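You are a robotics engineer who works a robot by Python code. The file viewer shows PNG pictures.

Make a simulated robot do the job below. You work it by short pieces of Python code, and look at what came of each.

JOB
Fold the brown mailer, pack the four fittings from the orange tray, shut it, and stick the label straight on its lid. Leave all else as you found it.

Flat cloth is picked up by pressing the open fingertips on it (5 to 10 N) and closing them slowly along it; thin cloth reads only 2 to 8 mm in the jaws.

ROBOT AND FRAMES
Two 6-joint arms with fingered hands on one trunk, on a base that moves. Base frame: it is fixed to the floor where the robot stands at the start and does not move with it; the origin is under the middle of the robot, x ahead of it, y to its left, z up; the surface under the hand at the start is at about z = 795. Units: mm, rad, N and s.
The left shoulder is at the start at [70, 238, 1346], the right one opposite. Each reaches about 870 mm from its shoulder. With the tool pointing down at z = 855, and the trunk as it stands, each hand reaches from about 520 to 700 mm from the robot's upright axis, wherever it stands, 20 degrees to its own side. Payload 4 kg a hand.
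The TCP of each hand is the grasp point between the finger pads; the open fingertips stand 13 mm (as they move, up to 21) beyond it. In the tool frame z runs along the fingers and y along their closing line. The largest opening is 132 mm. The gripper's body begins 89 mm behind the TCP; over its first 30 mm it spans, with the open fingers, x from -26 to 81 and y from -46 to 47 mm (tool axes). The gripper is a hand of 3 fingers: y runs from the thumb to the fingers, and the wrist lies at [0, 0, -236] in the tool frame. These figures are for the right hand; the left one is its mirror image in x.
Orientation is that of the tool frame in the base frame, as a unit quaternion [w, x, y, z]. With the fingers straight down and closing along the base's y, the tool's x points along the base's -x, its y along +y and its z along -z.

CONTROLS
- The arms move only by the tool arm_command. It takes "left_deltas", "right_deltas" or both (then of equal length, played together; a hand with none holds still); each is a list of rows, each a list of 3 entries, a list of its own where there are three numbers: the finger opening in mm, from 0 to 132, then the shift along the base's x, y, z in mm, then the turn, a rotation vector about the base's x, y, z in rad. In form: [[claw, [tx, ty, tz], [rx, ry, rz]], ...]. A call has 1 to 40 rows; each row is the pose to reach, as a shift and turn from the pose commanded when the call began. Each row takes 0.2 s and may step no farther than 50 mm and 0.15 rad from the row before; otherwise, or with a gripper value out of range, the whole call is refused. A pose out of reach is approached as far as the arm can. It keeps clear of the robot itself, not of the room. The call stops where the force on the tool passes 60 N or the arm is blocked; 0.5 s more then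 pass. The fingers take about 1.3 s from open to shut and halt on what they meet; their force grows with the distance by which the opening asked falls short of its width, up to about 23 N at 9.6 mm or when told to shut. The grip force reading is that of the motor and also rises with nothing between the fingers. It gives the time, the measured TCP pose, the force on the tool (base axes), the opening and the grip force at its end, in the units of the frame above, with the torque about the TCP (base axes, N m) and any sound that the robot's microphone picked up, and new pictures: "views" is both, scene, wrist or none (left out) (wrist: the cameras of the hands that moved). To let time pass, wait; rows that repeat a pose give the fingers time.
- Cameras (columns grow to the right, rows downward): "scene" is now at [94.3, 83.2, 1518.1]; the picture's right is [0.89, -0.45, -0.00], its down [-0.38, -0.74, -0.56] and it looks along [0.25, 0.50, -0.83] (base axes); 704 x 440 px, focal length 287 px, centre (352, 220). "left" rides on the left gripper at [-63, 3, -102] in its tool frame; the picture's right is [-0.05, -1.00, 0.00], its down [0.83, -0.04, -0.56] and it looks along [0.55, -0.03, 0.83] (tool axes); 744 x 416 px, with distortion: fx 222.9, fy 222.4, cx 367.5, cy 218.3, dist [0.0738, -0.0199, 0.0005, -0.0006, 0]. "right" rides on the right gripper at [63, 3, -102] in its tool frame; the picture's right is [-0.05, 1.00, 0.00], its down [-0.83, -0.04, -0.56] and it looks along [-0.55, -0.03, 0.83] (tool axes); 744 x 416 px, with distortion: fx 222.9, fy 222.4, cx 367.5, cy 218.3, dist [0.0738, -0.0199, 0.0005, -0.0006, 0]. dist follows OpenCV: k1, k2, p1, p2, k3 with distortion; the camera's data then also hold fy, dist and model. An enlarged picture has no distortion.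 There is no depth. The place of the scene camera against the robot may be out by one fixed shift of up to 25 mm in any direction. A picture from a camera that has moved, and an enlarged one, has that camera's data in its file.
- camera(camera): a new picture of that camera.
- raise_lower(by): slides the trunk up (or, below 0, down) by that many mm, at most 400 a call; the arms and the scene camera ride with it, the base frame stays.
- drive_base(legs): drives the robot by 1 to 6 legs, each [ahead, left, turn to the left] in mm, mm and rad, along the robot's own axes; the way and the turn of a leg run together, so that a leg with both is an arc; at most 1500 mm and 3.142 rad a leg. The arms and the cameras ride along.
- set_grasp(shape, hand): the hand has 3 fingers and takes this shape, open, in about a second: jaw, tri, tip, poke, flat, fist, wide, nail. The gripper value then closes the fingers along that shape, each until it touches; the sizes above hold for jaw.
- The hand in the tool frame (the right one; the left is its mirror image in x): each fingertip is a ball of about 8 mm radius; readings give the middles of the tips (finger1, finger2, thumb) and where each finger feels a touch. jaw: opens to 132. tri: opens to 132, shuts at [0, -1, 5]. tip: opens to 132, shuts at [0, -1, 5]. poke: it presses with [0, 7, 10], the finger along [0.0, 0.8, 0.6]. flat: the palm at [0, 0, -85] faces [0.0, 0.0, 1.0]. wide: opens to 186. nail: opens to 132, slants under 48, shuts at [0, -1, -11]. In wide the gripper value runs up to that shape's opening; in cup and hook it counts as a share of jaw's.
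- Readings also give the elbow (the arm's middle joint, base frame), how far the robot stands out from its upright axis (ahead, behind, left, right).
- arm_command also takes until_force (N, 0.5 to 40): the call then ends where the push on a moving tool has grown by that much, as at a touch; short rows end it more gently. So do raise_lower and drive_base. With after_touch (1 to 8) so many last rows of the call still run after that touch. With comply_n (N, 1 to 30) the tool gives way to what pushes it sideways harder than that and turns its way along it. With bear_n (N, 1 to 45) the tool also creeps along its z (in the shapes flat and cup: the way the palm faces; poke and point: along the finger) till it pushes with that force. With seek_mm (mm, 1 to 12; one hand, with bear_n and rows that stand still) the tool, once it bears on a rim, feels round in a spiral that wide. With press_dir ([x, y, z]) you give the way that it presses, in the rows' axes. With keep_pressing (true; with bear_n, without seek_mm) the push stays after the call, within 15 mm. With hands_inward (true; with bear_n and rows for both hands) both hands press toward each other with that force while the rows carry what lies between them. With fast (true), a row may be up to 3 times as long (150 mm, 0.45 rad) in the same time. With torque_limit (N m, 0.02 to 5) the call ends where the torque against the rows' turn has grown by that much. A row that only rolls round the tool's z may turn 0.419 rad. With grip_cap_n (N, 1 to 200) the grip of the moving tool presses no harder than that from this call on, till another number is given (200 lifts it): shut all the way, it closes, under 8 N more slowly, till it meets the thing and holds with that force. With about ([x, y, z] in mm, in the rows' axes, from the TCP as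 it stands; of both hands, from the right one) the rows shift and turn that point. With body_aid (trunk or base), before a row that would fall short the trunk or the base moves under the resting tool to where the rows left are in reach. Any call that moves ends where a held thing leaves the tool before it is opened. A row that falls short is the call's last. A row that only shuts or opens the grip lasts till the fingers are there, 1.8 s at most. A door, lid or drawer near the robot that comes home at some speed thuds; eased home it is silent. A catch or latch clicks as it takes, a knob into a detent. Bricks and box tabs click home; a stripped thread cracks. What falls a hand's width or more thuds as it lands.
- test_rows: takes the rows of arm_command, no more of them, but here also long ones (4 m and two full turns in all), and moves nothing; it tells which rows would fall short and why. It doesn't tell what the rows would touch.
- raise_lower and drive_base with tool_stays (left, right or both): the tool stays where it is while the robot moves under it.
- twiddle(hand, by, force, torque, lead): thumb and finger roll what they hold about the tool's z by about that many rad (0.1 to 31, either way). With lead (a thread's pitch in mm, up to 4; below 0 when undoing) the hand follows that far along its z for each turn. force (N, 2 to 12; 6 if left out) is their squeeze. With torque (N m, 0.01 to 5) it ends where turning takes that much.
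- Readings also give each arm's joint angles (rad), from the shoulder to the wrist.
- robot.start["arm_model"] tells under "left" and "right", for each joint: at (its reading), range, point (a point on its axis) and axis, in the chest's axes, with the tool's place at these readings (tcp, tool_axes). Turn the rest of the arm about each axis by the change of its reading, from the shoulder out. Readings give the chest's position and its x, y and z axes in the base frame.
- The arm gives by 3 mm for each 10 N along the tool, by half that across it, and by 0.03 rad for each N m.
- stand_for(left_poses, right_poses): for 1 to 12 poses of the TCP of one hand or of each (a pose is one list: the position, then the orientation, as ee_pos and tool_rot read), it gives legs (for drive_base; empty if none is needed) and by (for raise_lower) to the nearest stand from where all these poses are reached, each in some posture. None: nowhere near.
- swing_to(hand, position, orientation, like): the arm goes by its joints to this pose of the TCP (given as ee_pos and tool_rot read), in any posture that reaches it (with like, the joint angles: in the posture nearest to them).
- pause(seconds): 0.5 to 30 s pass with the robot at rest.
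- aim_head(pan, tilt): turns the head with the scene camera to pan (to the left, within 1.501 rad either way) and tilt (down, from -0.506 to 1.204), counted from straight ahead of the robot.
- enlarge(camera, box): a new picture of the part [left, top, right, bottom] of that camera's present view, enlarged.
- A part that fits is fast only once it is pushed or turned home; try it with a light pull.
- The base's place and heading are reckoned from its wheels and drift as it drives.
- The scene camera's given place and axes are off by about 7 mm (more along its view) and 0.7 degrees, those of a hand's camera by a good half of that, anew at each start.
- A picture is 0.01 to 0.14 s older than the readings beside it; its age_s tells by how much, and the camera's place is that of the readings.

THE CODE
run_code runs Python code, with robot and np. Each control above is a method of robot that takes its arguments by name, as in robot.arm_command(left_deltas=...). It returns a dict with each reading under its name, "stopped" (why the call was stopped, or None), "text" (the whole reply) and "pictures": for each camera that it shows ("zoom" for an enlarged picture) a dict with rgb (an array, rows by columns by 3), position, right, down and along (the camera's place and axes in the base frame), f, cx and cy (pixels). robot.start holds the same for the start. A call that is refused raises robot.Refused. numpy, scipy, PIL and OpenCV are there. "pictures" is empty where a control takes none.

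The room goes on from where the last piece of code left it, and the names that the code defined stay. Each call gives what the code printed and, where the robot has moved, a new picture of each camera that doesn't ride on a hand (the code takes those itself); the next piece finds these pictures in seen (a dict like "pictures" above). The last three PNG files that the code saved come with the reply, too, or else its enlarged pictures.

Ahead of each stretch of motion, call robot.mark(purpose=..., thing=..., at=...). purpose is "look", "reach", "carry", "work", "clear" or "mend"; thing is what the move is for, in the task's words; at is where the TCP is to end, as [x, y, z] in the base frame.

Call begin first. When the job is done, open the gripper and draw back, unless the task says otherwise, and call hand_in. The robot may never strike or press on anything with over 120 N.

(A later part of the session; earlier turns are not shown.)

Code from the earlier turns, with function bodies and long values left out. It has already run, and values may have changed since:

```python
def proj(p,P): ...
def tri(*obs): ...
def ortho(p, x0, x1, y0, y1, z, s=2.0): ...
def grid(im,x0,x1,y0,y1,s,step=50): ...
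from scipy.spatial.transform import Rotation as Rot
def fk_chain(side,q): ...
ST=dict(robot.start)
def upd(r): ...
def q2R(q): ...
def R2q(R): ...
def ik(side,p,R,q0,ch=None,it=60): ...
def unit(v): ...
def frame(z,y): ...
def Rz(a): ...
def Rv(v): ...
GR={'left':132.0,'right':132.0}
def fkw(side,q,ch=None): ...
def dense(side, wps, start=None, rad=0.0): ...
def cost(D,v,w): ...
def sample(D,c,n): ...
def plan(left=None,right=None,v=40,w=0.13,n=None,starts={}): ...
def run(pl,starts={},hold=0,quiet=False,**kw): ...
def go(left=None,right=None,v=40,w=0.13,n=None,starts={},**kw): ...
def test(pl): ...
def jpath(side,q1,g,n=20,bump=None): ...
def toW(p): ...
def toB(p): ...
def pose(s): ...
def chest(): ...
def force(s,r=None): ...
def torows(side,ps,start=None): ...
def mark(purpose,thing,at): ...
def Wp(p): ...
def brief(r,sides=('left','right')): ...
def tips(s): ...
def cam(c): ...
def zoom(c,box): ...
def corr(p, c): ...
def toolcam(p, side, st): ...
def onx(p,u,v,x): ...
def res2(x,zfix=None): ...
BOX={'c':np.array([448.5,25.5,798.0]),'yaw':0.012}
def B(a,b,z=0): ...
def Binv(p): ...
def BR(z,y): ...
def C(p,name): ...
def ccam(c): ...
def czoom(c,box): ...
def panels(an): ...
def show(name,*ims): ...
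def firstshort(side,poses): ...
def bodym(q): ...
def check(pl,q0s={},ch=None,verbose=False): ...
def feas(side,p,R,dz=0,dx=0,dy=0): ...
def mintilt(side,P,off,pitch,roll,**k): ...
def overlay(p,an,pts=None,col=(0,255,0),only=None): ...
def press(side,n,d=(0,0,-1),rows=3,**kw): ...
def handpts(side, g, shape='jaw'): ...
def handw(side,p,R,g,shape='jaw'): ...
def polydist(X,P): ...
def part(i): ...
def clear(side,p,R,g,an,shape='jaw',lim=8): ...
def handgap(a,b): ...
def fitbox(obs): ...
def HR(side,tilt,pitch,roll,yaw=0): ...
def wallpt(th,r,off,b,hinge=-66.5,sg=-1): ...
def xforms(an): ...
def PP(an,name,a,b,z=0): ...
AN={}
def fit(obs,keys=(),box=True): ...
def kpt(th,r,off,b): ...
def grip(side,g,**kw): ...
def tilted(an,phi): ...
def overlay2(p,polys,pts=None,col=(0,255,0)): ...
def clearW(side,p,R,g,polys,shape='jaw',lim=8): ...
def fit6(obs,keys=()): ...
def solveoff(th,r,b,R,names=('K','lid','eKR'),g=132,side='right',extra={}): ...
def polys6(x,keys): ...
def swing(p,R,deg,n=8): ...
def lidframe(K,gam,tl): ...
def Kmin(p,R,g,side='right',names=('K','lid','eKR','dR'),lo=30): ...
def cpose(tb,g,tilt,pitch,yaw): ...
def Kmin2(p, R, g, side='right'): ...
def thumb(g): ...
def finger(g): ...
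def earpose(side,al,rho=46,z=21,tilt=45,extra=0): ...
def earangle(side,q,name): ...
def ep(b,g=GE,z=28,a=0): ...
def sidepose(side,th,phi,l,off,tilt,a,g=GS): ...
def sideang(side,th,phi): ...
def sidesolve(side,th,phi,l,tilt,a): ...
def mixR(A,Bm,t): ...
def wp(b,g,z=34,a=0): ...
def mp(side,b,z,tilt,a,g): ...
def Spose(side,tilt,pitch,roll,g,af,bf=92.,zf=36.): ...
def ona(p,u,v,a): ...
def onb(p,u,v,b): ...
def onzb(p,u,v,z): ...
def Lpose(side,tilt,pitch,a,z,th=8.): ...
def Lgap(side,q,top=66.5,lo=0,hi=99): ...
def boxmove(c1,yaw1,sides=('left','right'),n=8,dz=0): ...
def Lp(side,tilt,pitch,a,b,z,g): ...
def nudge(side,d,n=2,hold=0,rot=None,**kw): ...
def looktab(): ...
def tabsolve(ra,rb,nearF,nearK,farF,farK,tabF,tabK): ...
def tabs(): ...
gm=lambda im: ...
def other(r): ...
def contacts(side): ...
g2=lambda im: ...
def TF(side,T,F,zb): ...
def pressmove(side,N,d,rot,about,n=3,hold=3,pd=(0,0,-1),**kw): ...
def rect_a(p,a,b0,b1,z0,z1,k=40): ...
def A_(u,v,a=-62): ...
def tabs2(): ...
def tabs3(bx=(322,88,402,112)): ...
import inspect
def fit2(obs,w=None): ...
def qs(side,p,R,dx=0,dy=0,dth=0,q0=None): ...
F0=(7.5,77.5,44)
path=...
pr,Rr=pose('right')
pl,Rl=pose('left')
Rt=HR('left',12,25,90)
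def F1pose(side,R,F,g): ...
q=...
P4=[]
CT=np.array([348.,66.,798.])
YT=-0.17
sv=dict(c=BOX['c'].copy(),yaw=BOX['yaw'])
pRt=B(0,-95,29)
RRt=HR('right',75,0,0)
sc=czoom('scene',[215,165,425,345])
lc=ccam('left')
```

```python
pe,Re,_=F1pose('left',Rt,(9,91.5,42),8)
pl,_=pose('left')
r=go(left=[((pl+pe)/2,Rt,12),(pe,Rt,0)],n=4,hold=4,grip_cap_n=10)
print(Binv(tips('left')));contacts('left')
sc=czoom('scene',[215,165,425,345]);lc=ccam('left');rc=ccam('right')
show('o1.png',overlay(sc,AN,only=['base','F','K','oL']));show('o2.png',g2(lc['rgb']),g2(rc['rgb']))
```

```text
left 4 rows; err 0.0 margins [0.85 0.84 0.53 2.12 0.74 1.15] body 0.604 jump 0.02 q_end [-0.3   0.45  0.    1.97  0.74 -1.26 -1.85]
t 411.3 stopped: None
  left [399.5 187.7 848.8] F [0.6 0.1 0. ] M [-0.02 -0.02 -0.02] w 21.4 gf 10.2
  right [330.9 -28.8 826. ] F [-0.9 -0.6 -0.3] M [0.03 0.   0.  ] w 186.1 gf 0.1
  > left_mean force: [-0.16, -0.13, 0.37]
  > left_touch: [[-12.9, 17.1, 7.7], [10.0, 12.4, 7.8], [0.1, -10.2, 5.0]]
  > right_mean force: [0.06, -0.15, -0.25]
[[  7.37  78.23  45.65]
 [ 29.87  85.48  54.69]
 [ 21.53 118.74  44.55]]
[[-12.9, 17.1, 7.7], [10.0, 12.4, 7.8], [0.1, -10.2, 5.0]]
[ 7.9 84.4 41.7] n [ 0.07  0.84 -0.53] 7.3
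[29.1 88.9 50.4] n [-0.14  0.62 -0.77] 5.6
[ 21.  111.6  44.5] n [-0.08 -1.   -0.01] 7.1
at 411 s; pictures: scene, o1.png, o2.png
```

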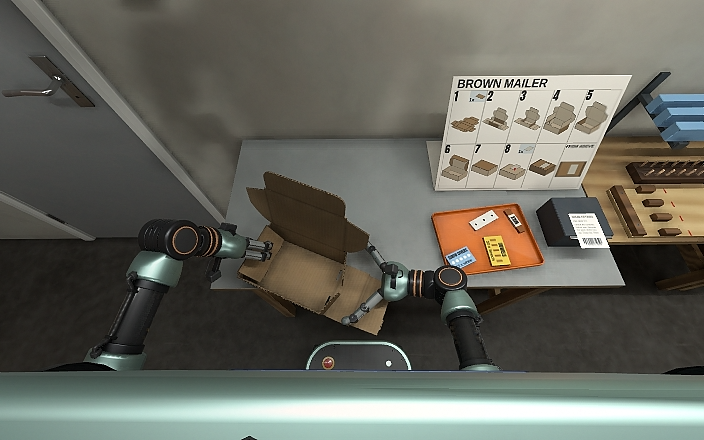

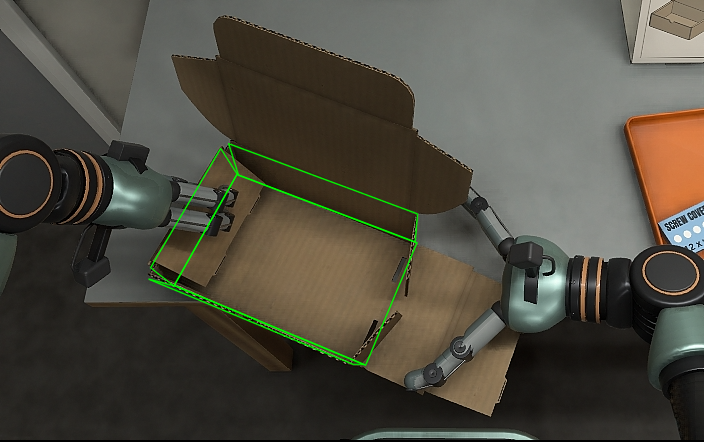

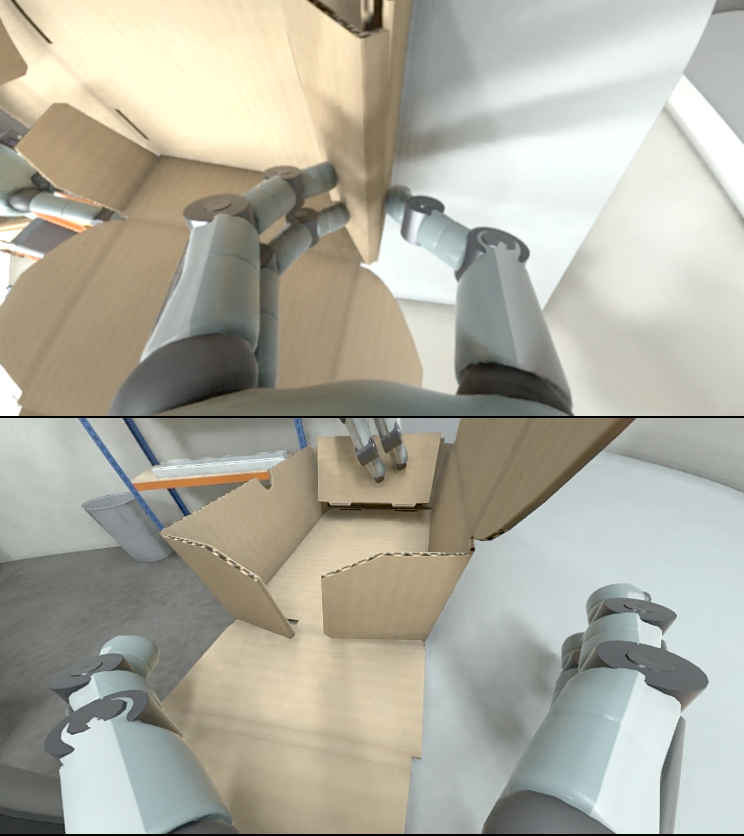

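```python
x=fit2([(sc,398,269,(35,-100.5,1.2)),(sc,492,416,(-60,-237,1.2)),(sc,422,394,(-67,-171,1.2))])
BOX['c'][:2]=x[:2];BOX['yaw']=float(x[2]);Q=Rz(BOX['yaw'])
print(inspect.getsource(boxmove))
pl_=boxmove(CT,YT+0.01,['left'],6)
print(check(pl_))
mark('mend','brown mailer: slide it back square',pl_['left'][-1][0])
r=run(pl_,hold=1)
BOX['c']=CT.copy();BOX['yaw']=YT;Q=Rz(YT)
sc=czoom('scene',[215,165,425,345]);rc=ccam('right')
show('o1.png',overlay(sc,AN,only=['base','F','K','oL','oR','iR']));show('o2.png',overlay(rc,AN,only=['base','F','K']))
```

```text
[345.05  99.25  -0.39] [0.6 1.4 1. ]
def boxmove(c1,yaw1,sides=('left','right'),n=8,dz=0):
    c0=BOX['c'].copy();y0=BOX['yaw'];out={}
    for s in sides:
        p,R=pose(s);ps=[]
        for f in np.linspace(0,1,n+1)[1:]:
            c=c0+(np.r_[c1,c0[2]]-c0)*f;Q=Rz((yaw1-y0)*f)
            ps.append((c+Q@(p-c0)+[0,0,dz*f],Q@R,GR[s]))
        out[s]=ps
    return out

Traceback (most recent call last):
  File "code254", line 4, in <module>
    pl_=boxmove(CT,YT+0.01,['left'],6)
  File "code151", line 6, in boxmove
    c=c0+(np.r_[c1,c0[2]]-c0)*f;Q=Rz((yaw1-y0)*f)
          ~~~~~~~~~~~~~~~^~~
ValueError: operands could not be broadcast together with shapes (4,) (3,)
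at 411 s; pictures: none, as the robot has not moved
```

```python
pl_=boxmove(CT[:2],YT+0.01,['left'],6)
print(check(pl_))
mark('mend','brown mailer: slide it back square',pl_['left'][-1][0])
r=run(pl_,hold=1)
BOX['c']=CT.copy();BOX['yaw']=YT;Q=Rz(YT)
sc=czoom('scene',[215,165,425,345]);rc=ccam('right')
show('o1.png',overlay(sc,AN,only=['base','F','K','oL','oR','iR']));show('o2.png',overlay(rc,AN,only=['base','F','K']))
```

```text
left 6 rows; err 0.0 margins [0.75 0.7  0.42 2.16 0.74 1.2 ] body 0.46 jump 0.04 q_end [-0.4   0.3   0.    2.1   0.5  -1.25 -1.63]
True
t 413.0 stopped: None
  left [382.6 163.7 847.3] F [0.1 1.4 1.7] M [ 0.01  0.04 -0.03] w 20.6 gf 9.5
  right [330.7 -29.1 826.1] F [-0.3 -0.6 -1. ] M [ 0.02 -0.01 -0.04] w 186.1 gf 0.1
  > left_touch: [[-12.5, 17.4, 8.0], [10.3, 10.2, 7.8], [-0.4, -10.4, 4.9]]
at 413 s; pictures: scene, o1.png, o2.png
```

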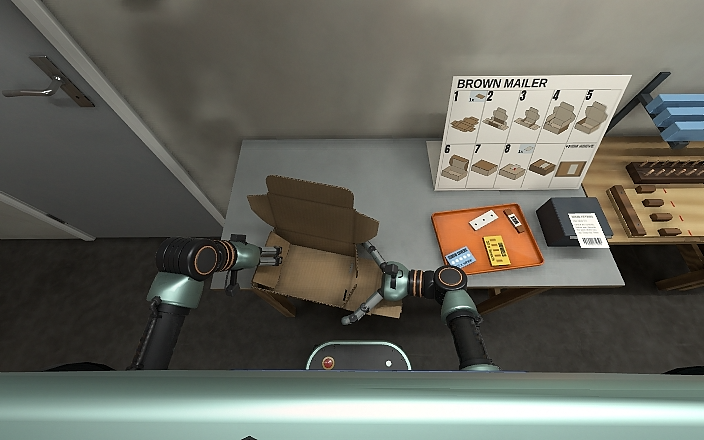

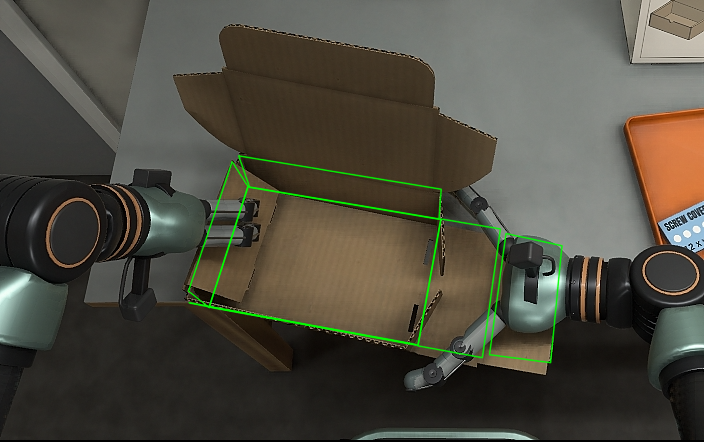

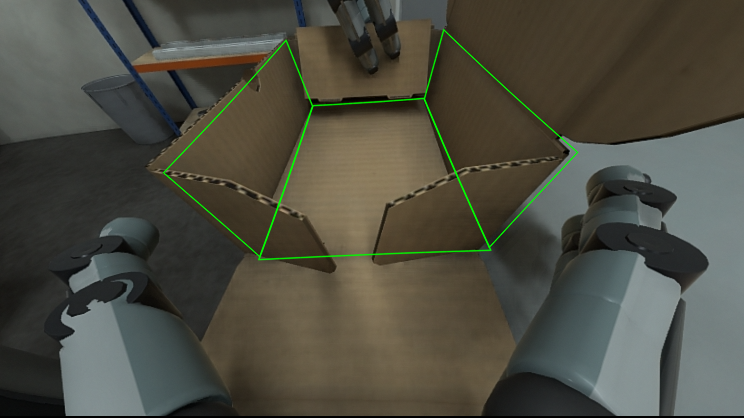

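```python
p,R=pose('right')
mark('work','front and back walls: hold nearly upright',p)
r=go(right=[(p+Q@np.array([-1.5,0,0]),R,137)],n=5,hold=4,grip_cap_n=12)
contacts('right');contacts('left');print(Binv(tips('left')),Binv(tips('right')))
sc=czoom('scene',[215,165,425,345]);rc=ccam('right');a1=czoom('right',[280,10,450,125])
show('o1.png',overlay(sc,AN,only=['base','oR','iR']));show('o2.png',g2(rc['rgb']),g2(a1['rgb']))
```

```text
right 5 rows; err 0.0 margins [0.87 0.27 1.05 1.6  0.7  2.66] body 0.03 jump 0.01 q_end [-0.28 -0.13  0.    1.46  1.26 -1.31 -0.34]
t 416.9 stopped: None
  left [383.3 165.6 847.8] F [ 0.   2.  -0.3] M [-0.04 -0.01 -0.01] w 19.7 gf 10.0
  right [328.1 -28.7 826.9] F [ 1.2 -2.8  2. ] M [-0.01  0.09 -0.09] w 140.8 gf 6.6
  > left_mean force: [-0.36, 2.38, 0.78]
  > left_touch: [[-13.4, 16.0, 7.8], [9.3, 11.2, 8.4], [-0.3, -10.7, 4.9]]
  > right_mean force: [1.08, -2.83, 1.62]
  > right_touch: [[13.4, 72.1, -12.1], [-9.8, 67.6, -7.0], [-0.2, -72.0, -1.5]]
[[13.4, 72.1, -12.1], [-9.8, 67.6, -7.0], [-0.2, -72.0, -1.5]]
[  68.5 -105.4   44.8] n [-0.54 -0.79  0.29] 16.2
[  64.  -106.3   21.1] n [-0.59 -0.73  0.34] 14.6
[-75.6 -97.9  29.2] n [ 0.87 -0.49  0.06] 7.6
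[[-13.4, 16.0, 7.8], [9.3, 11.2, 8.4], [-0.3, -10.7, 4.9]]
[ 8.  86.6 40.3] n [-0.02  0.83 -0.55] 7.0
[29.1 91.7 48.4] n [-0.12  0.54 -0.83] 5.2
[ 20.3 113.7  43.3] n [-0.11 -0.99 -0.03] 6.7
[[  8.1   80.84  44.12]
 [ 29.72  88.96  52.7 ]
 [ 21.07 120.3   43.5 ]] [[ 77.27 -92.61  40.11]
 [ 72.62 -95.66  16.11]
 [-82.16 -94.14  28.75]]
at 417 s; pictures: scene, o1.png, o2.png
```

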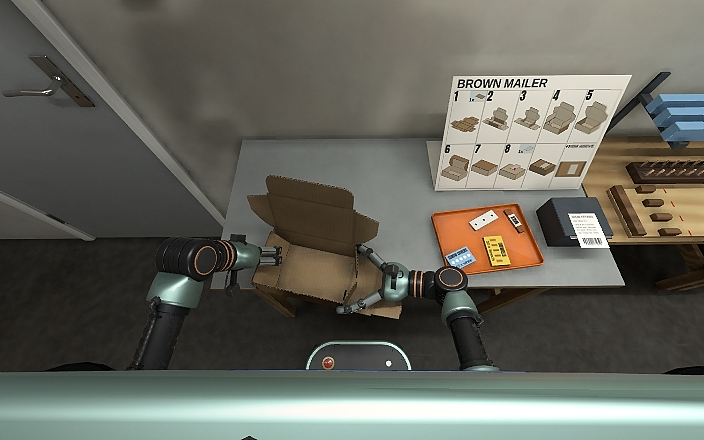

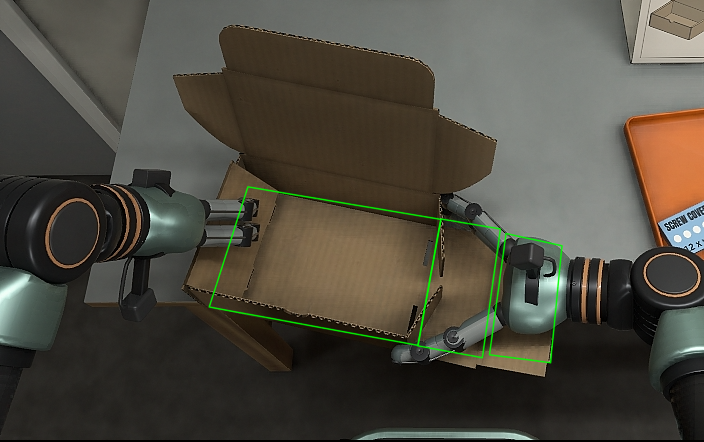

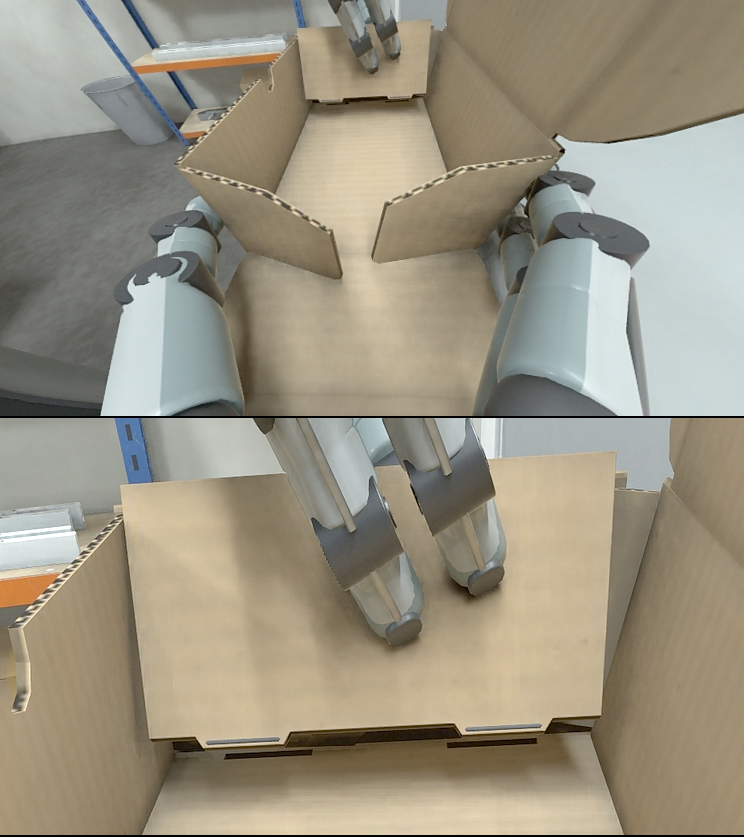

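```python
x=fit2([(sc,427,252,(35,-100.5,1.2)),(sc,545,376,(-60,-237,1.2)),(sc,475,368,(-67,-171,1.2)),(a1,226,758-419,(-50,98.45,1.2)),(a1,311,754-419,(-20,98.45,1.2)),(a1,447,748-419,(20,98.45,1.2)),(a1,537,744-419,(50,98.45,1.2))])
BOX['c'][:2]=x[:2];BOX['yaw']=float(x[2]);Q=Rz(BOX['yaw'])
p,R=pose('right');print(Binv(p),Binv(tips('right')),Binv(tips('left')))
R2=Rv(Q@np.array([0,-0.17,0]))@R
pb=Binv(p);p2=B(0.5,pb[1],23.5)
AN.update(F=81,K=88)
for g in (150,134):
    print(Binv(p2+R2@thumb(g)).round(1),Binv(p2+R2@(finger(g)+[12,0,0])).round(1),Binv(p2+R2@(finger(g)-[12,0,0])).round(1),clear('right',p2,R2,g,AN,'wide',6))
print(qs('right',p2,R2))
```

```text
[344.15  69.18  -0.21] [0.9 1.3 0.4 1.8 1.7 1.2 1.4]
[  4.58 -99.11  28.9 ] [[ 85.2  -91.89  40.11]
 [ 80.67 -95.11  16.11]
 [-74.05 -99.55  28.75]] [[  9.41  78.78  44.12]
 [ 30.69  87.73  52.7 ]
 [ 20.84 118.7   43.5 ]]
[ -81.8 -103.3    9.9] [ 79.8 -93.6  48.9] [ 83.9 -99.7  26. ] {'F': (4.0, 'thtip'), 'K': (2.2, 'f1mid'), 'eFR': (4.0, 'thtip'), 'eKR': (2.2, 'f1mid'), 'dR': (5.4, 'f1mid')}
[-74.3 -98.1   9.8] [ 72.4 -89.3  46.4] [ 76.4 -95.4  23.5] {'base': (2.7, 'thtip'), 'F': (-4.0, 'thtip'), 'K': (-4.9, 'f1tip'), 'lid': (3.1, 'f1tip'), 'eFR': (-4.0, 'thtip'), 'eKR': (-4.8, 'f1tip'), 'dR': (4.2, 'f1mid'), 'oR': (4.1, 'thtip')}
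(array([-0.32, -0.14,  0.  ,  1.48,  1.27, -1.26, -0.53]), np.float64(0.0), np.float64(0.019))
at 417 s; pictures: none, as the robot has not moved
```

```python
r=go(right=[((p+p2)/2+Q@np.array([1,0,0]),mixR(R,R2,0.3),154),(p2+Q@np.array([1,0,0]),R2,154),(p2+Q@np.array([0,1,0]),R2,120)],n=6,hold=6,grip_cap_n=8)
contacts('right');contacts('left');print(Binv(tips('left')),Binv(tips('right')))
sc=czoom('scene',[215,165,425,345]);rc=ccam('right')
show('o1.png',overlay(sc,AN,only=['base','oR','iR']));show('o2.png',g2(rc['rgb']))
```

```text
right 6 rows; err 0.0 margins [0.83 0.26 1.04 1.59 0.71 2.47] body 0.017 jump 0.08 q_end [-0.32 -0.14  0.    1.47  1.27 -1.26 -0.53]
t 419.9 stopped: None
  left [383.2 164.3 850. ] F [0.1 3.3 2.5] M [-0.08 -0.05 -0.11] w 20.8 gf 10.0
  right [324.  -28.1 820.8] F [-0.5 -3.   0.6] M [0.07 0.2  0.04] w 141.3 gf 7.8
  > left_mean force: [0.09, 2.2, 2.09]
  > left_touch: [[-13.4, 15.7, 7.4], [9.9, 11.0, 8.1], [-0.5, -10.0, 4.0]]
  > right_mean force: [0.16, -2.65, 0.08]
  > right_touch: [[13.9, 75.2, -14.6], [-9.1, 66.9, -8.7], [-0.8, -74.5, 0.0]]
[[13.9, 75.2, -14.6], [-9.1, 66.9, -8.7], [-0.8, -74.5, 0.0]]
[  72.3 -106.9   51.5] n [-0.52 -0.8   0.31] 15.9
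[  67.9 -107.4   26.8] n [-0.55 -0.77  0.31] 15.1
[ -73.  -102.4   10.4] n [ 0.99 -0.01  0.12] 6.0
[[-13.4, 15.7, 7.4], [9.9, 11.0, 8.1], [-0.5, -10.0, 4.0]]
[ 9.1 83.7 42.7] n [ 0.03  0.76 -0.65] 5.8
[30.6 89.4 51.1] n [-0.11  0.77 -0.62] 7.4
[ 20.  110.2  46.4] n [-0.12 -0.97  0.21] 5.4
[[  8.88  79.31  46.5 ]
 [ 31.38  83.67  55.75]
 [ 20.68 115.49  45.23]] [[  80.63  -94.28   46.59]
 [  76.25  -95.77   22.03]
 [ -78.99 -102.39    9.75]]
at 420 s; pictures: scene, o1.png, o2.png
```

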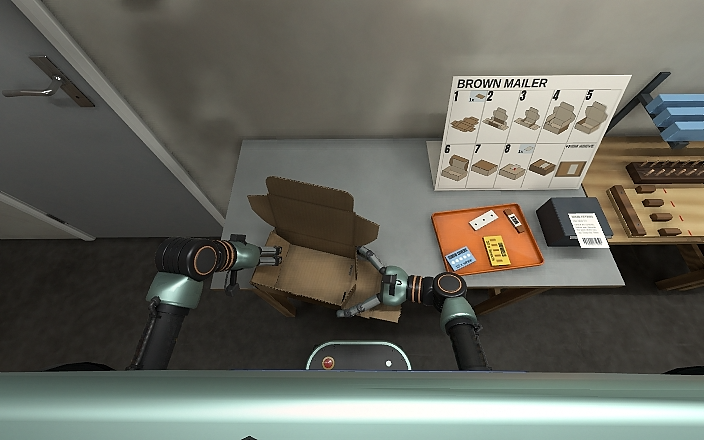

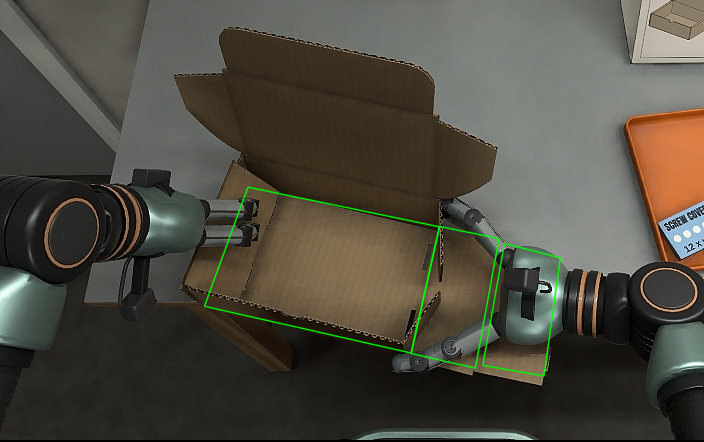

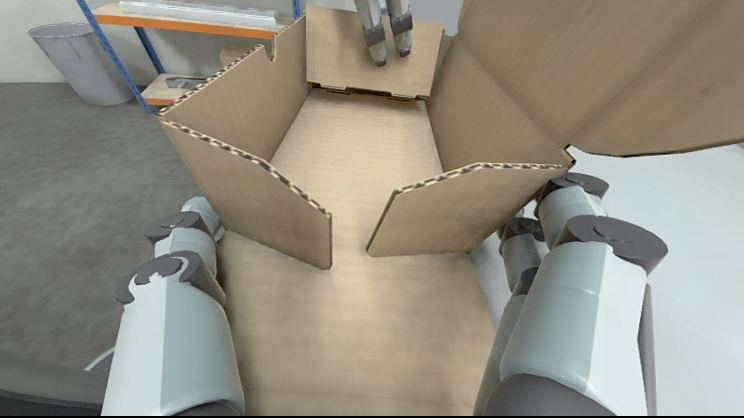

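```python
AN.update(F=86,K=81,oL=88,sL=60,iL=88)
pl,Rl=pose('left');F0=(9,79,46)
for zb in (-0.12,-0.05):
    pS0,RS0,gS0=TF('left',(35,106.8,77.5),F0,zb);print(gS0,(Q.T@RS0)[:,2].round(2),qs('left',pS0,RS0))
pS1,RS1,gS1=TF('left',(35,104.5,72),(11,95.5,39),0.02);print(gS1,(Q.T@RS1)[:,2].round(2),qs('left',pS1,RS1),clear('left',pS1,RS1,gS1,AN,'wide',5))
pS0,RS0,gS0=TF('left',(35,106.8,77.5),F0,-0.12)
print(Q.T@Rot.from_matrix(RS1@RS0.T).as_rotvec())
P5=[]
for f,g in [(0.1,31),(0.4,37),(0.7,39),(0.9,35),(1,gS0)]:
    p_,R_,g=F1pose('left',mixR(Rl,RS0,f),F0,g);P5.append((p_,R_,g))
    print(f,g,'T',Binv(p_+R_@thumb(g)).round(0),'F2',Binv(p_+R_@(finger(g)+[12,0,0])).round(0),qs('left',p_,R_)[1:],clear('left',p_,R_,g,AN,'wide',4))
```

```text
30.922854672901117 [ 0.81 -0.12 -0.58] (array([-0.68,  0.26,  0.  ,  2.09,  0.6 , -0.49, -2.7 ]), np.float64(0.0), np.float64(0.417))
30.922854672901117 [ 0.78 -0.05 -0.62] (array([-0.67,  0.17,  0.  ,  2.13,  0.4 , -0.57, -2.59]), np.float64(0.0), np.float64(0.331))
23.01887054877986 [ 0.8   0.02 -0.61] (array([-0.68,  0.11,  0.  ,  2.09,  0.3 , -0.51, -2.91]), np.float64(0.0), np.float64(0.269)) {'eKL': (1.0, 'thtip'), 'oL': (-0.3, 'thtip'), 'sL': (-5.4, 'thtip'), 'iL': (-10.2, 'f2mid')}
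[ 0.35  0.01 -0.09]
0.1 31 T [ 24. 126.  46.] F2 [30. 79. 57.] (np.float64(0.0), np.float64(0.464)) {'iL': (-0.5, 'f2tip')}
0.4 37 T [ 32. 128.  57.] F2 [27. 73. 60.] (np.float64(0.0), np.float64(0.441)) {'iL': (-0.5, 'f2tip')}
0.7 39 T [ 37. 123.  70.] F2 [23. 68. 62.] (np.float64(0.0), np.float64(0.427)) {'iL': (-0.5, 'f2tip')}
0.9 35 T [ 37. 113.  76.] F2 [20. 65. 62.] (np.float64(0.0), np.float64(0.42)) {'oL': (2.7, 'thtip'), 'sL': (2.2, 'thtip'), 'iL': (-0.5, 'f2tip')}
1 30.922854672901117 T [ 35. 107.  78.] F2 [18. 63. 62.] (np.float64(0.0), np.float64(0.417)) {'sL': (0.6, 'thtip'), 'iL': (-0.6, 'f2tip')}
at 420 s; pictures: none, as the robot has not moved
```

```python
pS0,RS0,gS0=TF('left',(38,106.8,78),F0,-0.1);print(gS0)
P5=[F1pose('left',mixR(Rl,RS0,f),F0,g) for f,g in [(0.1,31),(0.4,38),(0.7,41),(0.9,37),(1,gS0)]]
mark('work','left side wall tabs into slots',pS0)
r=go(left=P5,v=25,w=0.13,hold=1)
print(Binv(tips('left')));contacts('left');contacts('right')
sc=czoom('scene',[215,165,425,345]);rc=ccam('right');lz=czoom('left',[320,130,500,260])
show('o1.png',overlay(sc,AN,only=['base','oR','iR']));show('o2.png',g2(rc['rgb']),g2(lz['rgb']))
```

```text
32.93345571858611
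left 9 rows; err 0.0 margins [0.5  0.63 0.37 2.38 0.79 0.37] body 0.39 jump 0.16 q_end [-0.65  0.23  0.    2.12  0.48 -0.6  -2.64]
t 422.5 stopped: stopped in row 10 (left hand): the held thing left the tool; the commanded pose is now the measured one
  left [383.  150.3 863.9] F [-1.4 -2.1  0.9] M [-0.06  0.03  0.02] w 31.6 gf 9.8
  right [324.1 -26.  821.2] F [ 0.5  0.9 -0.2] M [0.08 0.1  0.02] w 133.2 gf 7.7
  > left_touch: [[-15.7, 26.7, 14.6], -, -]
  > right_touch: [[12.6, 68.4, -12.0], [-11.2, 65.1, -5.3], [0.0, -70.1, 2.6]]
[[  6.35  76.29  43.5 ]
 [ 20.02  65.3   60.52]
 [ 31.59 100.31  73.03]]
[[-15.7, 26.7, 14.6], None, None]
[13.  77.3 34.2] n [ 0.58  0.09 -0.81] 11.5
[[12.6, 68.4, -12.0], [-11.2, 65.1, -5.3], [0.0, -70.1, 2.6]]
[  65.3 -103.1   49.5] n [-0.51 -0.85  0.15] 17.8
[  66.1 -102.8   24.5] n [-0.55 -0.82  0.19] 12.6
[-69.  -97.5  11.1] n [ 0.98 -0.02  0.19] 7.4
at 423 s; pictures: scene, o1.png, o2.png
```

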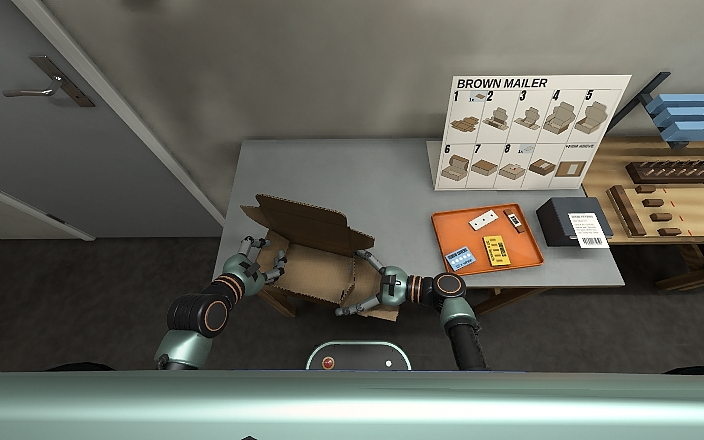

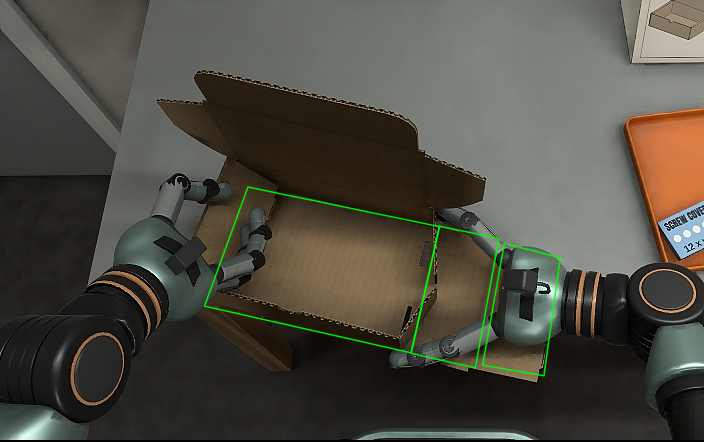

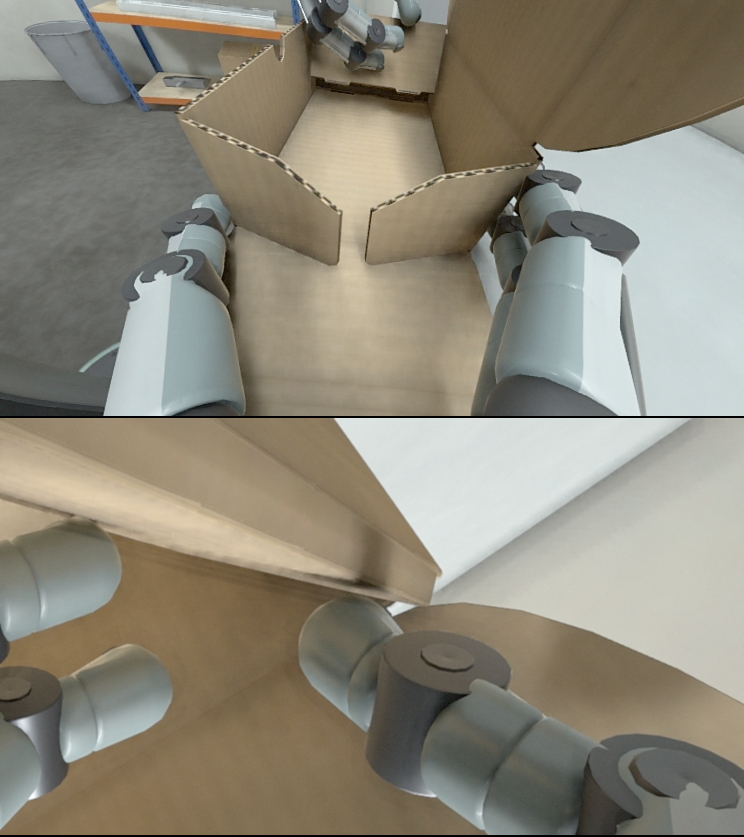

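```python
pl,Rl=pose('left')
P5=[TF('left',(34,102,79),(7.5,77.5,46.5),-0.1),TF('left',(37,109.5,79),(8.5,79.5,46.5),-0.1)]
print([x_[2] for x_ in P5],GR)
P5=[(p_,R_,GR['left']) for p_,R_,g_ in P5]
p,R=pose('right')
r=go(left=P5,right=[(p,R,133)],n=4,hold=2)
print(Binv(tips('left')));contacts('left');contacts('right')
a1=czoom('right',[280,0,470,115]);lz=czoom('left',[320,130,500,260]);lc=ccam('left')
show('o2.png',g2(a1['rgb']),g2(lz['rgb']),g2(lc['rgb']))
```

```text
[30.055924175389436, 34.22509150797097] {'left': 32.93345571858611, 'right': 120.0}
left 4 rows; err 0.0 margins [0.47 0.62 0.4  2.33 1.44 0.28] body 0.378 jump 0.05 q_end [-0.66  0.24  0.    2.11  0.51 -0.56 -2.62]
right 4 rows; err 0.0 margins [0.84 0.26 1.04 1.6  0.74 2.47] body 0.015 jump 0.01 q_end [-0.31 -0.14  0.    1.47  1.26 -1.26 -0.53]
t 424.2 stopped: None
  left [381.8 153.4 866.7] F [-0.6 -0.9  0.8] M [-0.05  0.03  0.04] w 32.9 gf 0.0
  right [324.  -26.3 821. ] F [-0.3  1.2 -1. ] M [0.02 0.1  0.02] w 133.2 gf 0.1
  > left_mean force: [-0.08, -1.84, 0.66]
  > left_touch: [[-16.4, 23.4, 14.9], -, -]
  > right_mean force: [-0.04, 1.19, -0.29]
  > right_touch: [[12.4, 69.1, -10.9], [-10.7, 64.0, -2.8], [-0.4, -71.3, 5.1]]
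[[  7.1   80.09  47.08]
 [ 17.29  64.03  61.41]
 [ 34.03 108.19  78.79]]
[[-16.4, 23.4, 14.9], None, None]
[13.2 82.3 38.1] n [ 0.55  0.2  -0.81] 11.1
[[12.4, 69.1, -10.9], [-10.7, 64.0, -2.8], [-0.4, -71.3, 5.1]]
[  66.  -102.3   49.1] n [-0.51 -0.85  0.14] 16.5
[  65.  -100.6   24.1] n [-0.76 -0.62  0.18] 11.7
[-70.1 -95.5   9.5] n [0.93 0.35 0.06] 6.7
at 424 s; pictures: scene, o2.png
```

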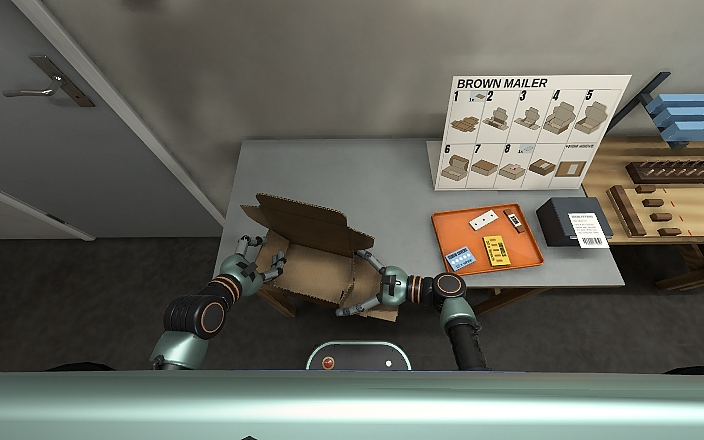

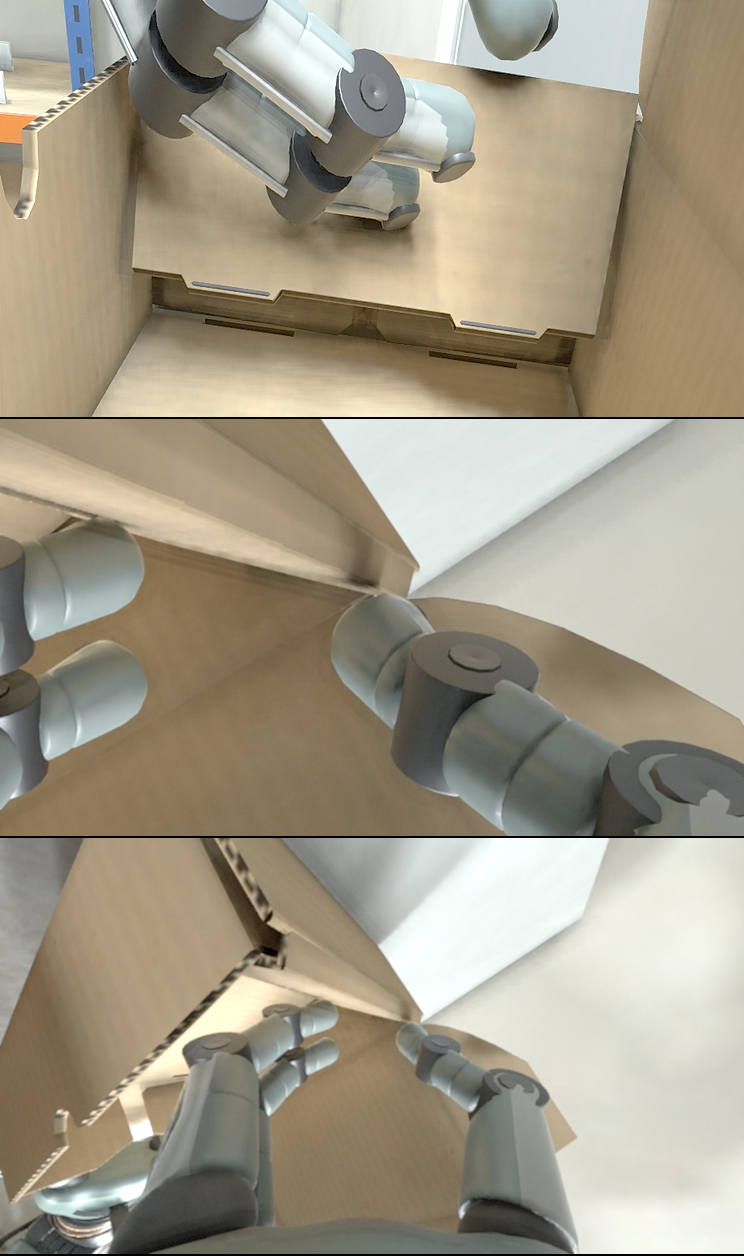

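```python
sc=czoom('scene',[215,165,425,345]);l1=czoom('left',[190,50,350,160]);rc=ccam('right')
show('o1.png',overlay(sc,AN,only=['base','oR','iR']));show('o2.png',g2(l1['rgb']),g2(rc['rgb']))
x=fit2([(a1,205,323,(-50,98.45,1.2)),(a1,293,335,(-20,98.45,1.2)),(a1,429,356,(20,98.45,1.2)),(a1,517,368,(50,98.45,1.2))])
```

```text
[344.24  74.3   -0.26] [1.6 1.3 1.1 1.3]
at 424 s; pictures: o1.png, o2.png
```

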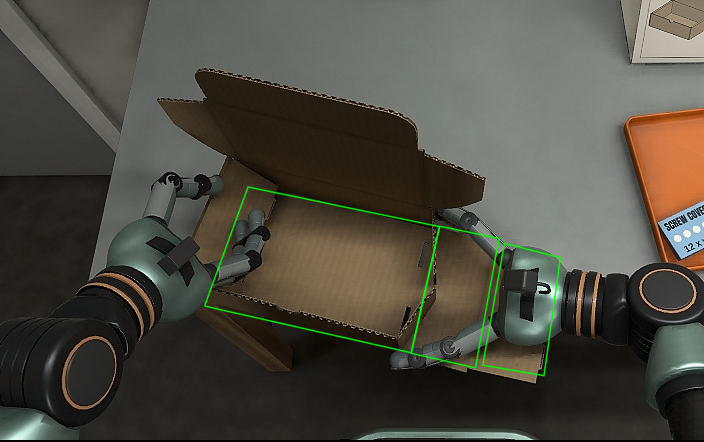

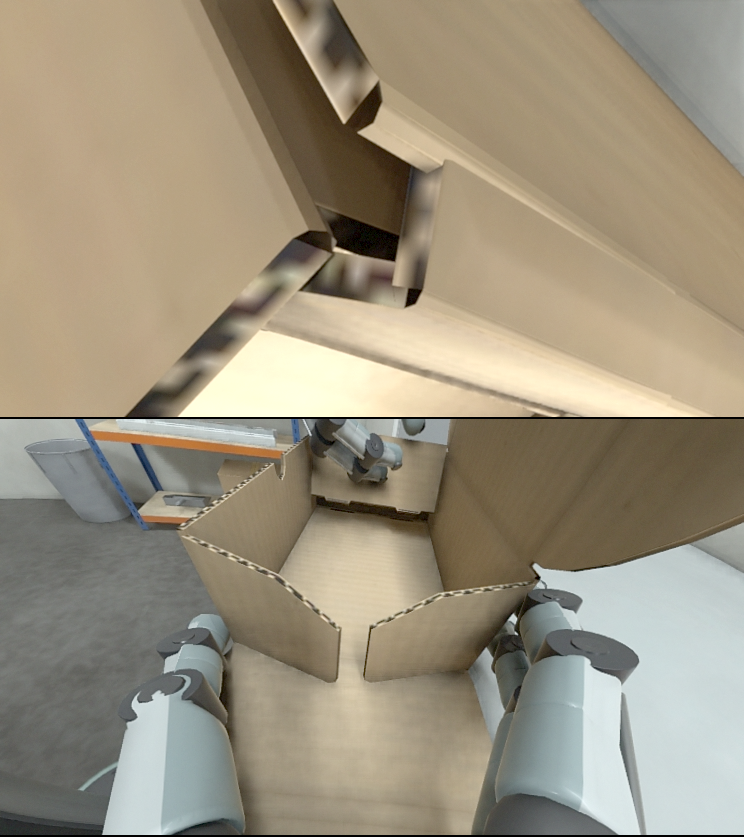

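```python
x=fit2([(sc,423,254,(35,-100.5,1.2)),(sc,537,382,(-60,-237,1.2)),(sc,466,372,(-67,-171,1.2)),(a1,205,323,(-50,98.45,1.2)),(a1,293,335,(-20,98.45,1.2)),(a1,429,356,(20,98.45,1.2)),(a1,517,368,(50,98.45,1.2))])
BOX['c'][:2]=x[:2];BOX['yaw']=float(x[2]);Q=Rz(BOX['yaw'])
def rightcam_up(p):
    return p
for nm,p_,u,v,z in [('F floor',a1,93,415,0),('F floor',a1,153,311,0),('F top',a1,30,129,61),('F top',a1,128,61,61),('F top R',rc,183,113,61),('K floor',a1,577,415,0),('K floor',a1,569,372,0),('K top R',rc,537,160,60),
                    ('F top sc',sc,222,290,61),('F top sc',sc,399,336,61),('F bot sc',sc,404,350,0)]:
    print(nm,onzb(p_,u,v,z).round(1))
contacts('right');print(Binv(tips('right')),Binv(tips('left')))
```

```text
[345.65  73.41  -0.24] [0.7 1.3 1.1 1.6 1.3 1.  1.4]
F floor [-66.  33.   0.]
F floor [-65.8 105.7   0. ]
F top [-68.1  19.4  61. ]
F top [-66.5  95.9  61. ]
F top R [ -66.6 -103.9   61. ]
K floor [64.9 73.  -0. ]
K floor [ 66.  103.9   0. ]
K top R [  68.2 -101.5   60. ]
F top sc [-62.1  67.   61. ]
F top sc [ -61.6 -104.    61. ]
F bot sc [ -62.6 -106.7    0. ]
[[12.4, 69.1, -10.9], [-10.7, 64.0, -2.8], [-0.4, -71.3, 5.1]]
[  69.2 -104.3   49.1] n [-0.48 -0.87  0.14] 16.5
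[  68.1 -102.7   24.1] n [-0.74 -0.65  0.18] 11.7
[ -67.  -102.4    9.5] n [0.92 0.38 0.06] 6.7
[[  77.05  -90.02   46.78]
 [  76.72  -95.01   21.97]
 [ -73.2  -104.99    9.12]] [[  3.8   75.83  47.08]
 [ 14.55  60.14  61.41]
 [ 29.71 104.87  78.79]]
at 424 s; pictures: none, as the robot has not moved
```

```python
p,R=pose('left');fi=tips('left')[0]
rv=Q@np.array([-0.07,0,0.07])
pp=fi+Rv(rv)@(p-fi)+Q@np.array([0,1.5,0.]);print(Binv(pp+Rv(rv)@R@thumb(33)))
r=go(left=[(pp,Rv(rv)@R,GR['left'])],n=2,hold=0)
r=press('left',7,d=Q@np.array([0,-0.2,-0.98]),rows=5)
print(Binv(tips('left')));contacts('left');contacts('right')
a1=czoom('right',[280,0,470,115]);lz=czoom('left',[320,130,500,260]);l1=czoom('left',[170,50,350,180])
show('o2.png',g2(a1['rgb']),g2(lz['rgb']),g2(l1['rgb']))
```

```text
[ 28.26 110.7   76.04]
left 2 rows; err 0.0 margins [0.48 0.65 0.4  2.36 1.45 0.44] body 0.405 jump 0.06 q_end [-0.67  0.25  0.    2.11  0.49 -0.55 -2.51]
t 425.1 stopped: None
  left [383.4 158.3 866.2] F [-0.4 -1.4  0.5] M [-0.03 -0.    0.02] w 32.9 gf 0.1
  right [324.  -26.1 821. ] F [ 0.4  0.5 -0.3] M [0.02 0.06 0.07] w 133.1 gf 0.0
  > left_touch: [[-16.1, 23.1, 13.6], -, -]
  > right_touch: [[12.6, 68.2, -11.0], [-10.4, 64.5, -2.1], [-0.8, -71.5, 5.8]]
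t 426.6 stopped: None
  left [382.2 157.  863.2] F [-1.3  0.4  6. ] M [ 0.08 -0.12  0.05] w 31.9 gf 0.1
  right [323.3 -26.5 821.1] F [-0.5  1.2 -0.2] M [0.01 0.15 0.05] w 133.2 gf 0.1
  > left_mean force: [-0.87, -0.25, 4.22]
  > left_touch: [[-17.3, 22.5, 12.9], -, [-3.2, -20.3, 9.1]]
  > right_mean force: [-0.08, 1.14, -0.43]
  > right_touch: [[13.5, 67.9, -11.3], [-9.3, 65.0, -1.2], [-1.1, -71.2, 6.1]]
[[  4.16  76.2   42.27]
 [ 16.09  63.31  59.58]
 [ 28.84 110.    73.77]]
[[-17.3, 22.5, 12.9], None, [-3.2, -20.3, 9.1]]
[ 8.7 80.9 36.1] n [ 0.51  0.52 -0.69] 9.0
[ 28.8 107.8  66.3] n [-0.   -0.28 -0.96] 7.7
[[13.5, 67.9, -11.3], [-9.3, 65.0, -1.2], [-1.1, -71.2, 6.1]]
[  67.2 -104.7   50. ] n [-0.47 -0.85  0.24] 16.1
[  68.1 -100.8   25.2] n [-0.75 -0.58  0.32] 10.4
[ -67.6 -102.1    8.8] n [ 0.92  0.39 -0.1 ] 6.8
at 427 s; pictures: scene, o2.png
```

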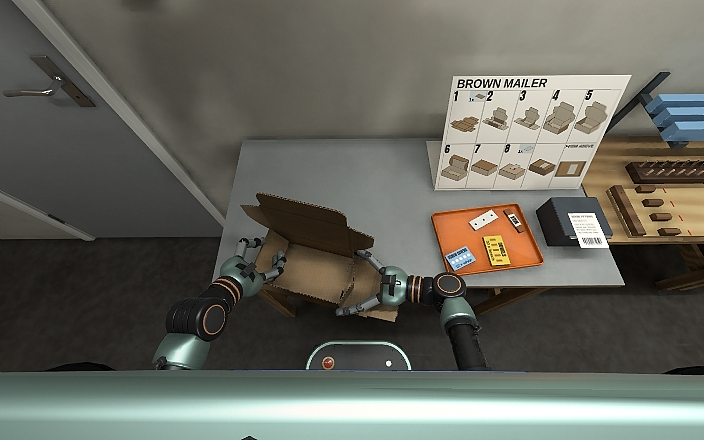

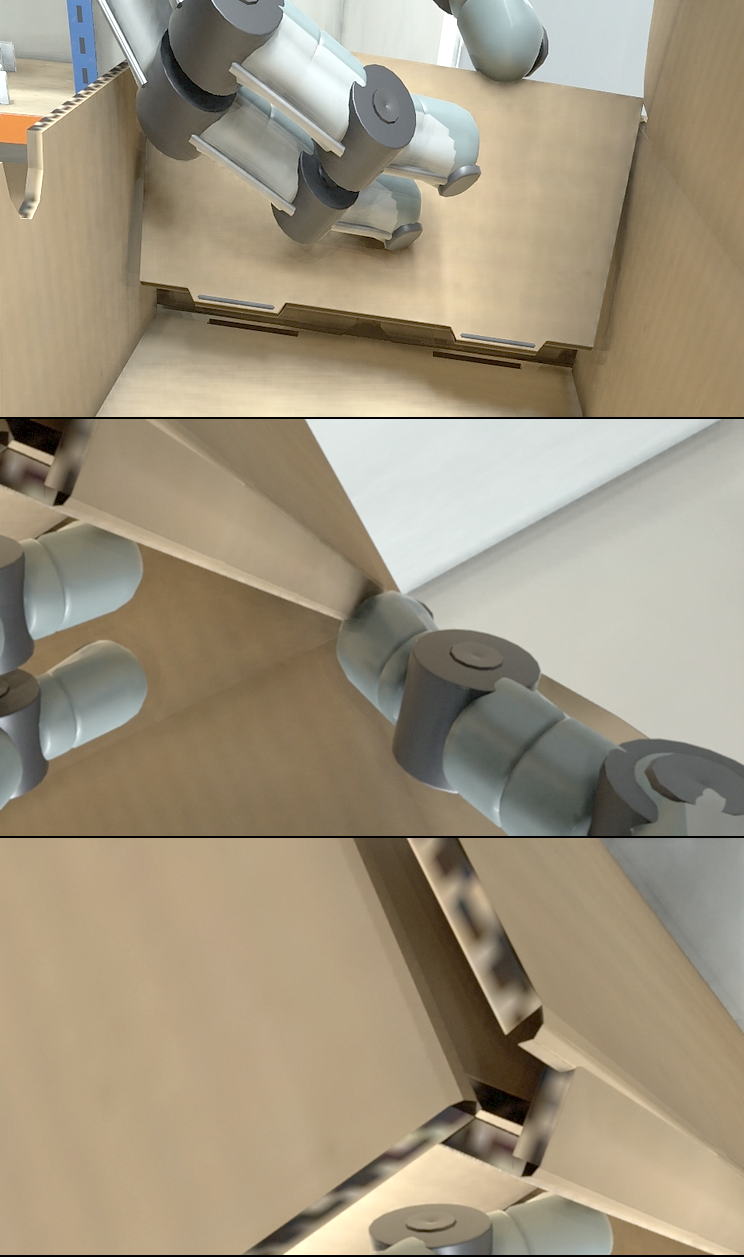

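```python
AN.update(F=89,K=88,oL=89,sL=75,iL=105)
for T,F,zb in [((29,102.7,72),(3,92.5,40),-0.02),((29,102.7,72),(0,92.5,43),-0.02),((29,102.7,72),(5,92.5,46),-0.02),((29,102.7,72),(3,92.5,46),0.03),((29,102.7,72),(1,92.5,48),0.03)]:
    p_,R_,g=TF('left',T,F,zb);print(T,F,round(g,1),(Q.T@R_)[:,2].round(2),qs('left',p_,R_),clear('left',p_,R_,g,AN,'wide',25).get('F'),(Q.T@Rot.from_matrix(R_@pose('left')[1].T).as_rotvec()).round(2))
p,R=pose('left');print(Binv(p+R@thumb(GR['left'])),clear('left',p,R,32,AN,'wide',25).get('F'))
```

```text
(29, 102.7, 72) (3, 92.5, 40) 23.7 [ 0.77 -0.02 -0.64] (array([-0.67,  0.2 ,  0.  ,  2.11,  0.39, -0.58, -2.9 ]), np.float64(0.0), np.float64(0.363)) (1.7, 'f2prox') [ 0.35  0.03 -0.24]
(29, 102.7, 72) (0, 92.5, 43) 23.5 [ 0.7  -0.02 -0.72] (array([-0.63,  0.2 ,  0.  ,  2.16,  0.33, -0.76, -2.83]), np.float64(0.0), np.float64(0.357)) (7.1, 'f2prox') [ 0.34  0.13 -0.25]
(29, 102.7, 72) (5, 92.5, 46) 17.8 [ 0.73 -0.02 -0.69] (array([-0.64,  0.2 ,  0.  ,  2.15,  0.34, -0.7 , -2.76]), np.float64(0.0), np.float64(0.36)) (10.2, 'f2prox') [ 0.28  0.09 -0.2 ]
(29, 102.7, 72) (3, 92.5, 46) 19.2 [ 0.69  0.03 -0.73] (array([-0.62,  0.12,  0.  ,  2.17,  0.23, -0.8 , -2.76]), np.float64(0.0), np.float64(0.285)) (11.5, 'f2prox') [ 0.33  0.16 -0.18]
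(29, 102.7, 72) (1, 92.5, 48) 19.3 [ 0.63  0.03 -0.78] (array([-0.58,  0.11,  0.  ,  2.19,  0.2 , -0.94, -2.75]), np.float64(0.0), np.float64(0.27)) (15.1, 'f2prox') [ 0.32  0.23 -0.19]
[ 28.51 110.44  73.63] (8.8, 'f2prox')
at 427 s; pictures: none, as the robot has not moved
```

```python
pE,RE,gE=TF('left',(29,102.7,72),(2.5,92.5,44),-0.03);print(gE)
p,R=pose('left');g0=GR['left'];T0=Binv(p+R@thumb(g0));T1=np.array([28.5,103.6,T0[2]-1.0]);R_0=R.copy()
def sweep(f):
    R_=mixR(R_0,RE,f);g=g0+(gE-g0)*f;return (B(*(T0+(T1-T0)*f))-R_@thumb(g),R_,g)
r=go(left=[sweep(f) for f in (0.17,0.34,0.51,0.68)],n=4,hold=2)
print(Binv(tips('left')));contacts('left');contacts('right')
a1=czoom('right',[280,0,470,115]);lz=czoom('left',[320,130,500,260]);l1=czoom('left',[130,50,350,200])
show('o2.png',g2(a1['rgb']),g2(lz['rgb']),g2(l1['rgb']))
```

```text
21.023676834309434
left 4 rows; err 0.0 margins [0.49 0.63 0.39 2.39 1.36 0.29] body 0.387 jump 0.05 q_end [-0.65  0.23  0.    2.13  0.41 -0.65 -2.71]
t 428.2 stopped: None
  left [383.1 160.3 862.5] F [-0.3 -1.1  5.6] M [-0.04 -0.09  0.1 ] w 27.5 gf 5.0
  right [323.9 -27.5 820.9] F [-1.2 -0.5  0. ] M [ 0.02 -0.    0.1 ] w 131.3 gf 0.1
  > left_mean force: [0.12, -1.01, 5.45]
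  > left_touch: [[-15.8, 21.5, 14.0], -, [-4.4, -25.1, 13.7]]
  > right_mean force: [-1.12, -0.84, 0.33]
  > right_touch: [-, -, [0.7, -72.6, 10.5]]
[[  2.85  88.06  42.94]
 [ 13.05  72.43  57.79]
 [ 30.73 108.27  74.89]]
[[-15.8, 21.5, 14.0], None, [-4.4, -25.1, 13.7]]
[ 7.9 91.2 35.4] n [ 0.53  0.32 -0.79] 9.6
[ 37.1 112.2  67.1] n [ 0.59  0.36 -0.72] 10.8
[None, None, [0.7, -72.6, 10.5]]
[-68.5 -98.4   8.7] n [ 0.2   0.97 -0.1 ] 7.0
at 428 s; pictures: scene, o2.png
```

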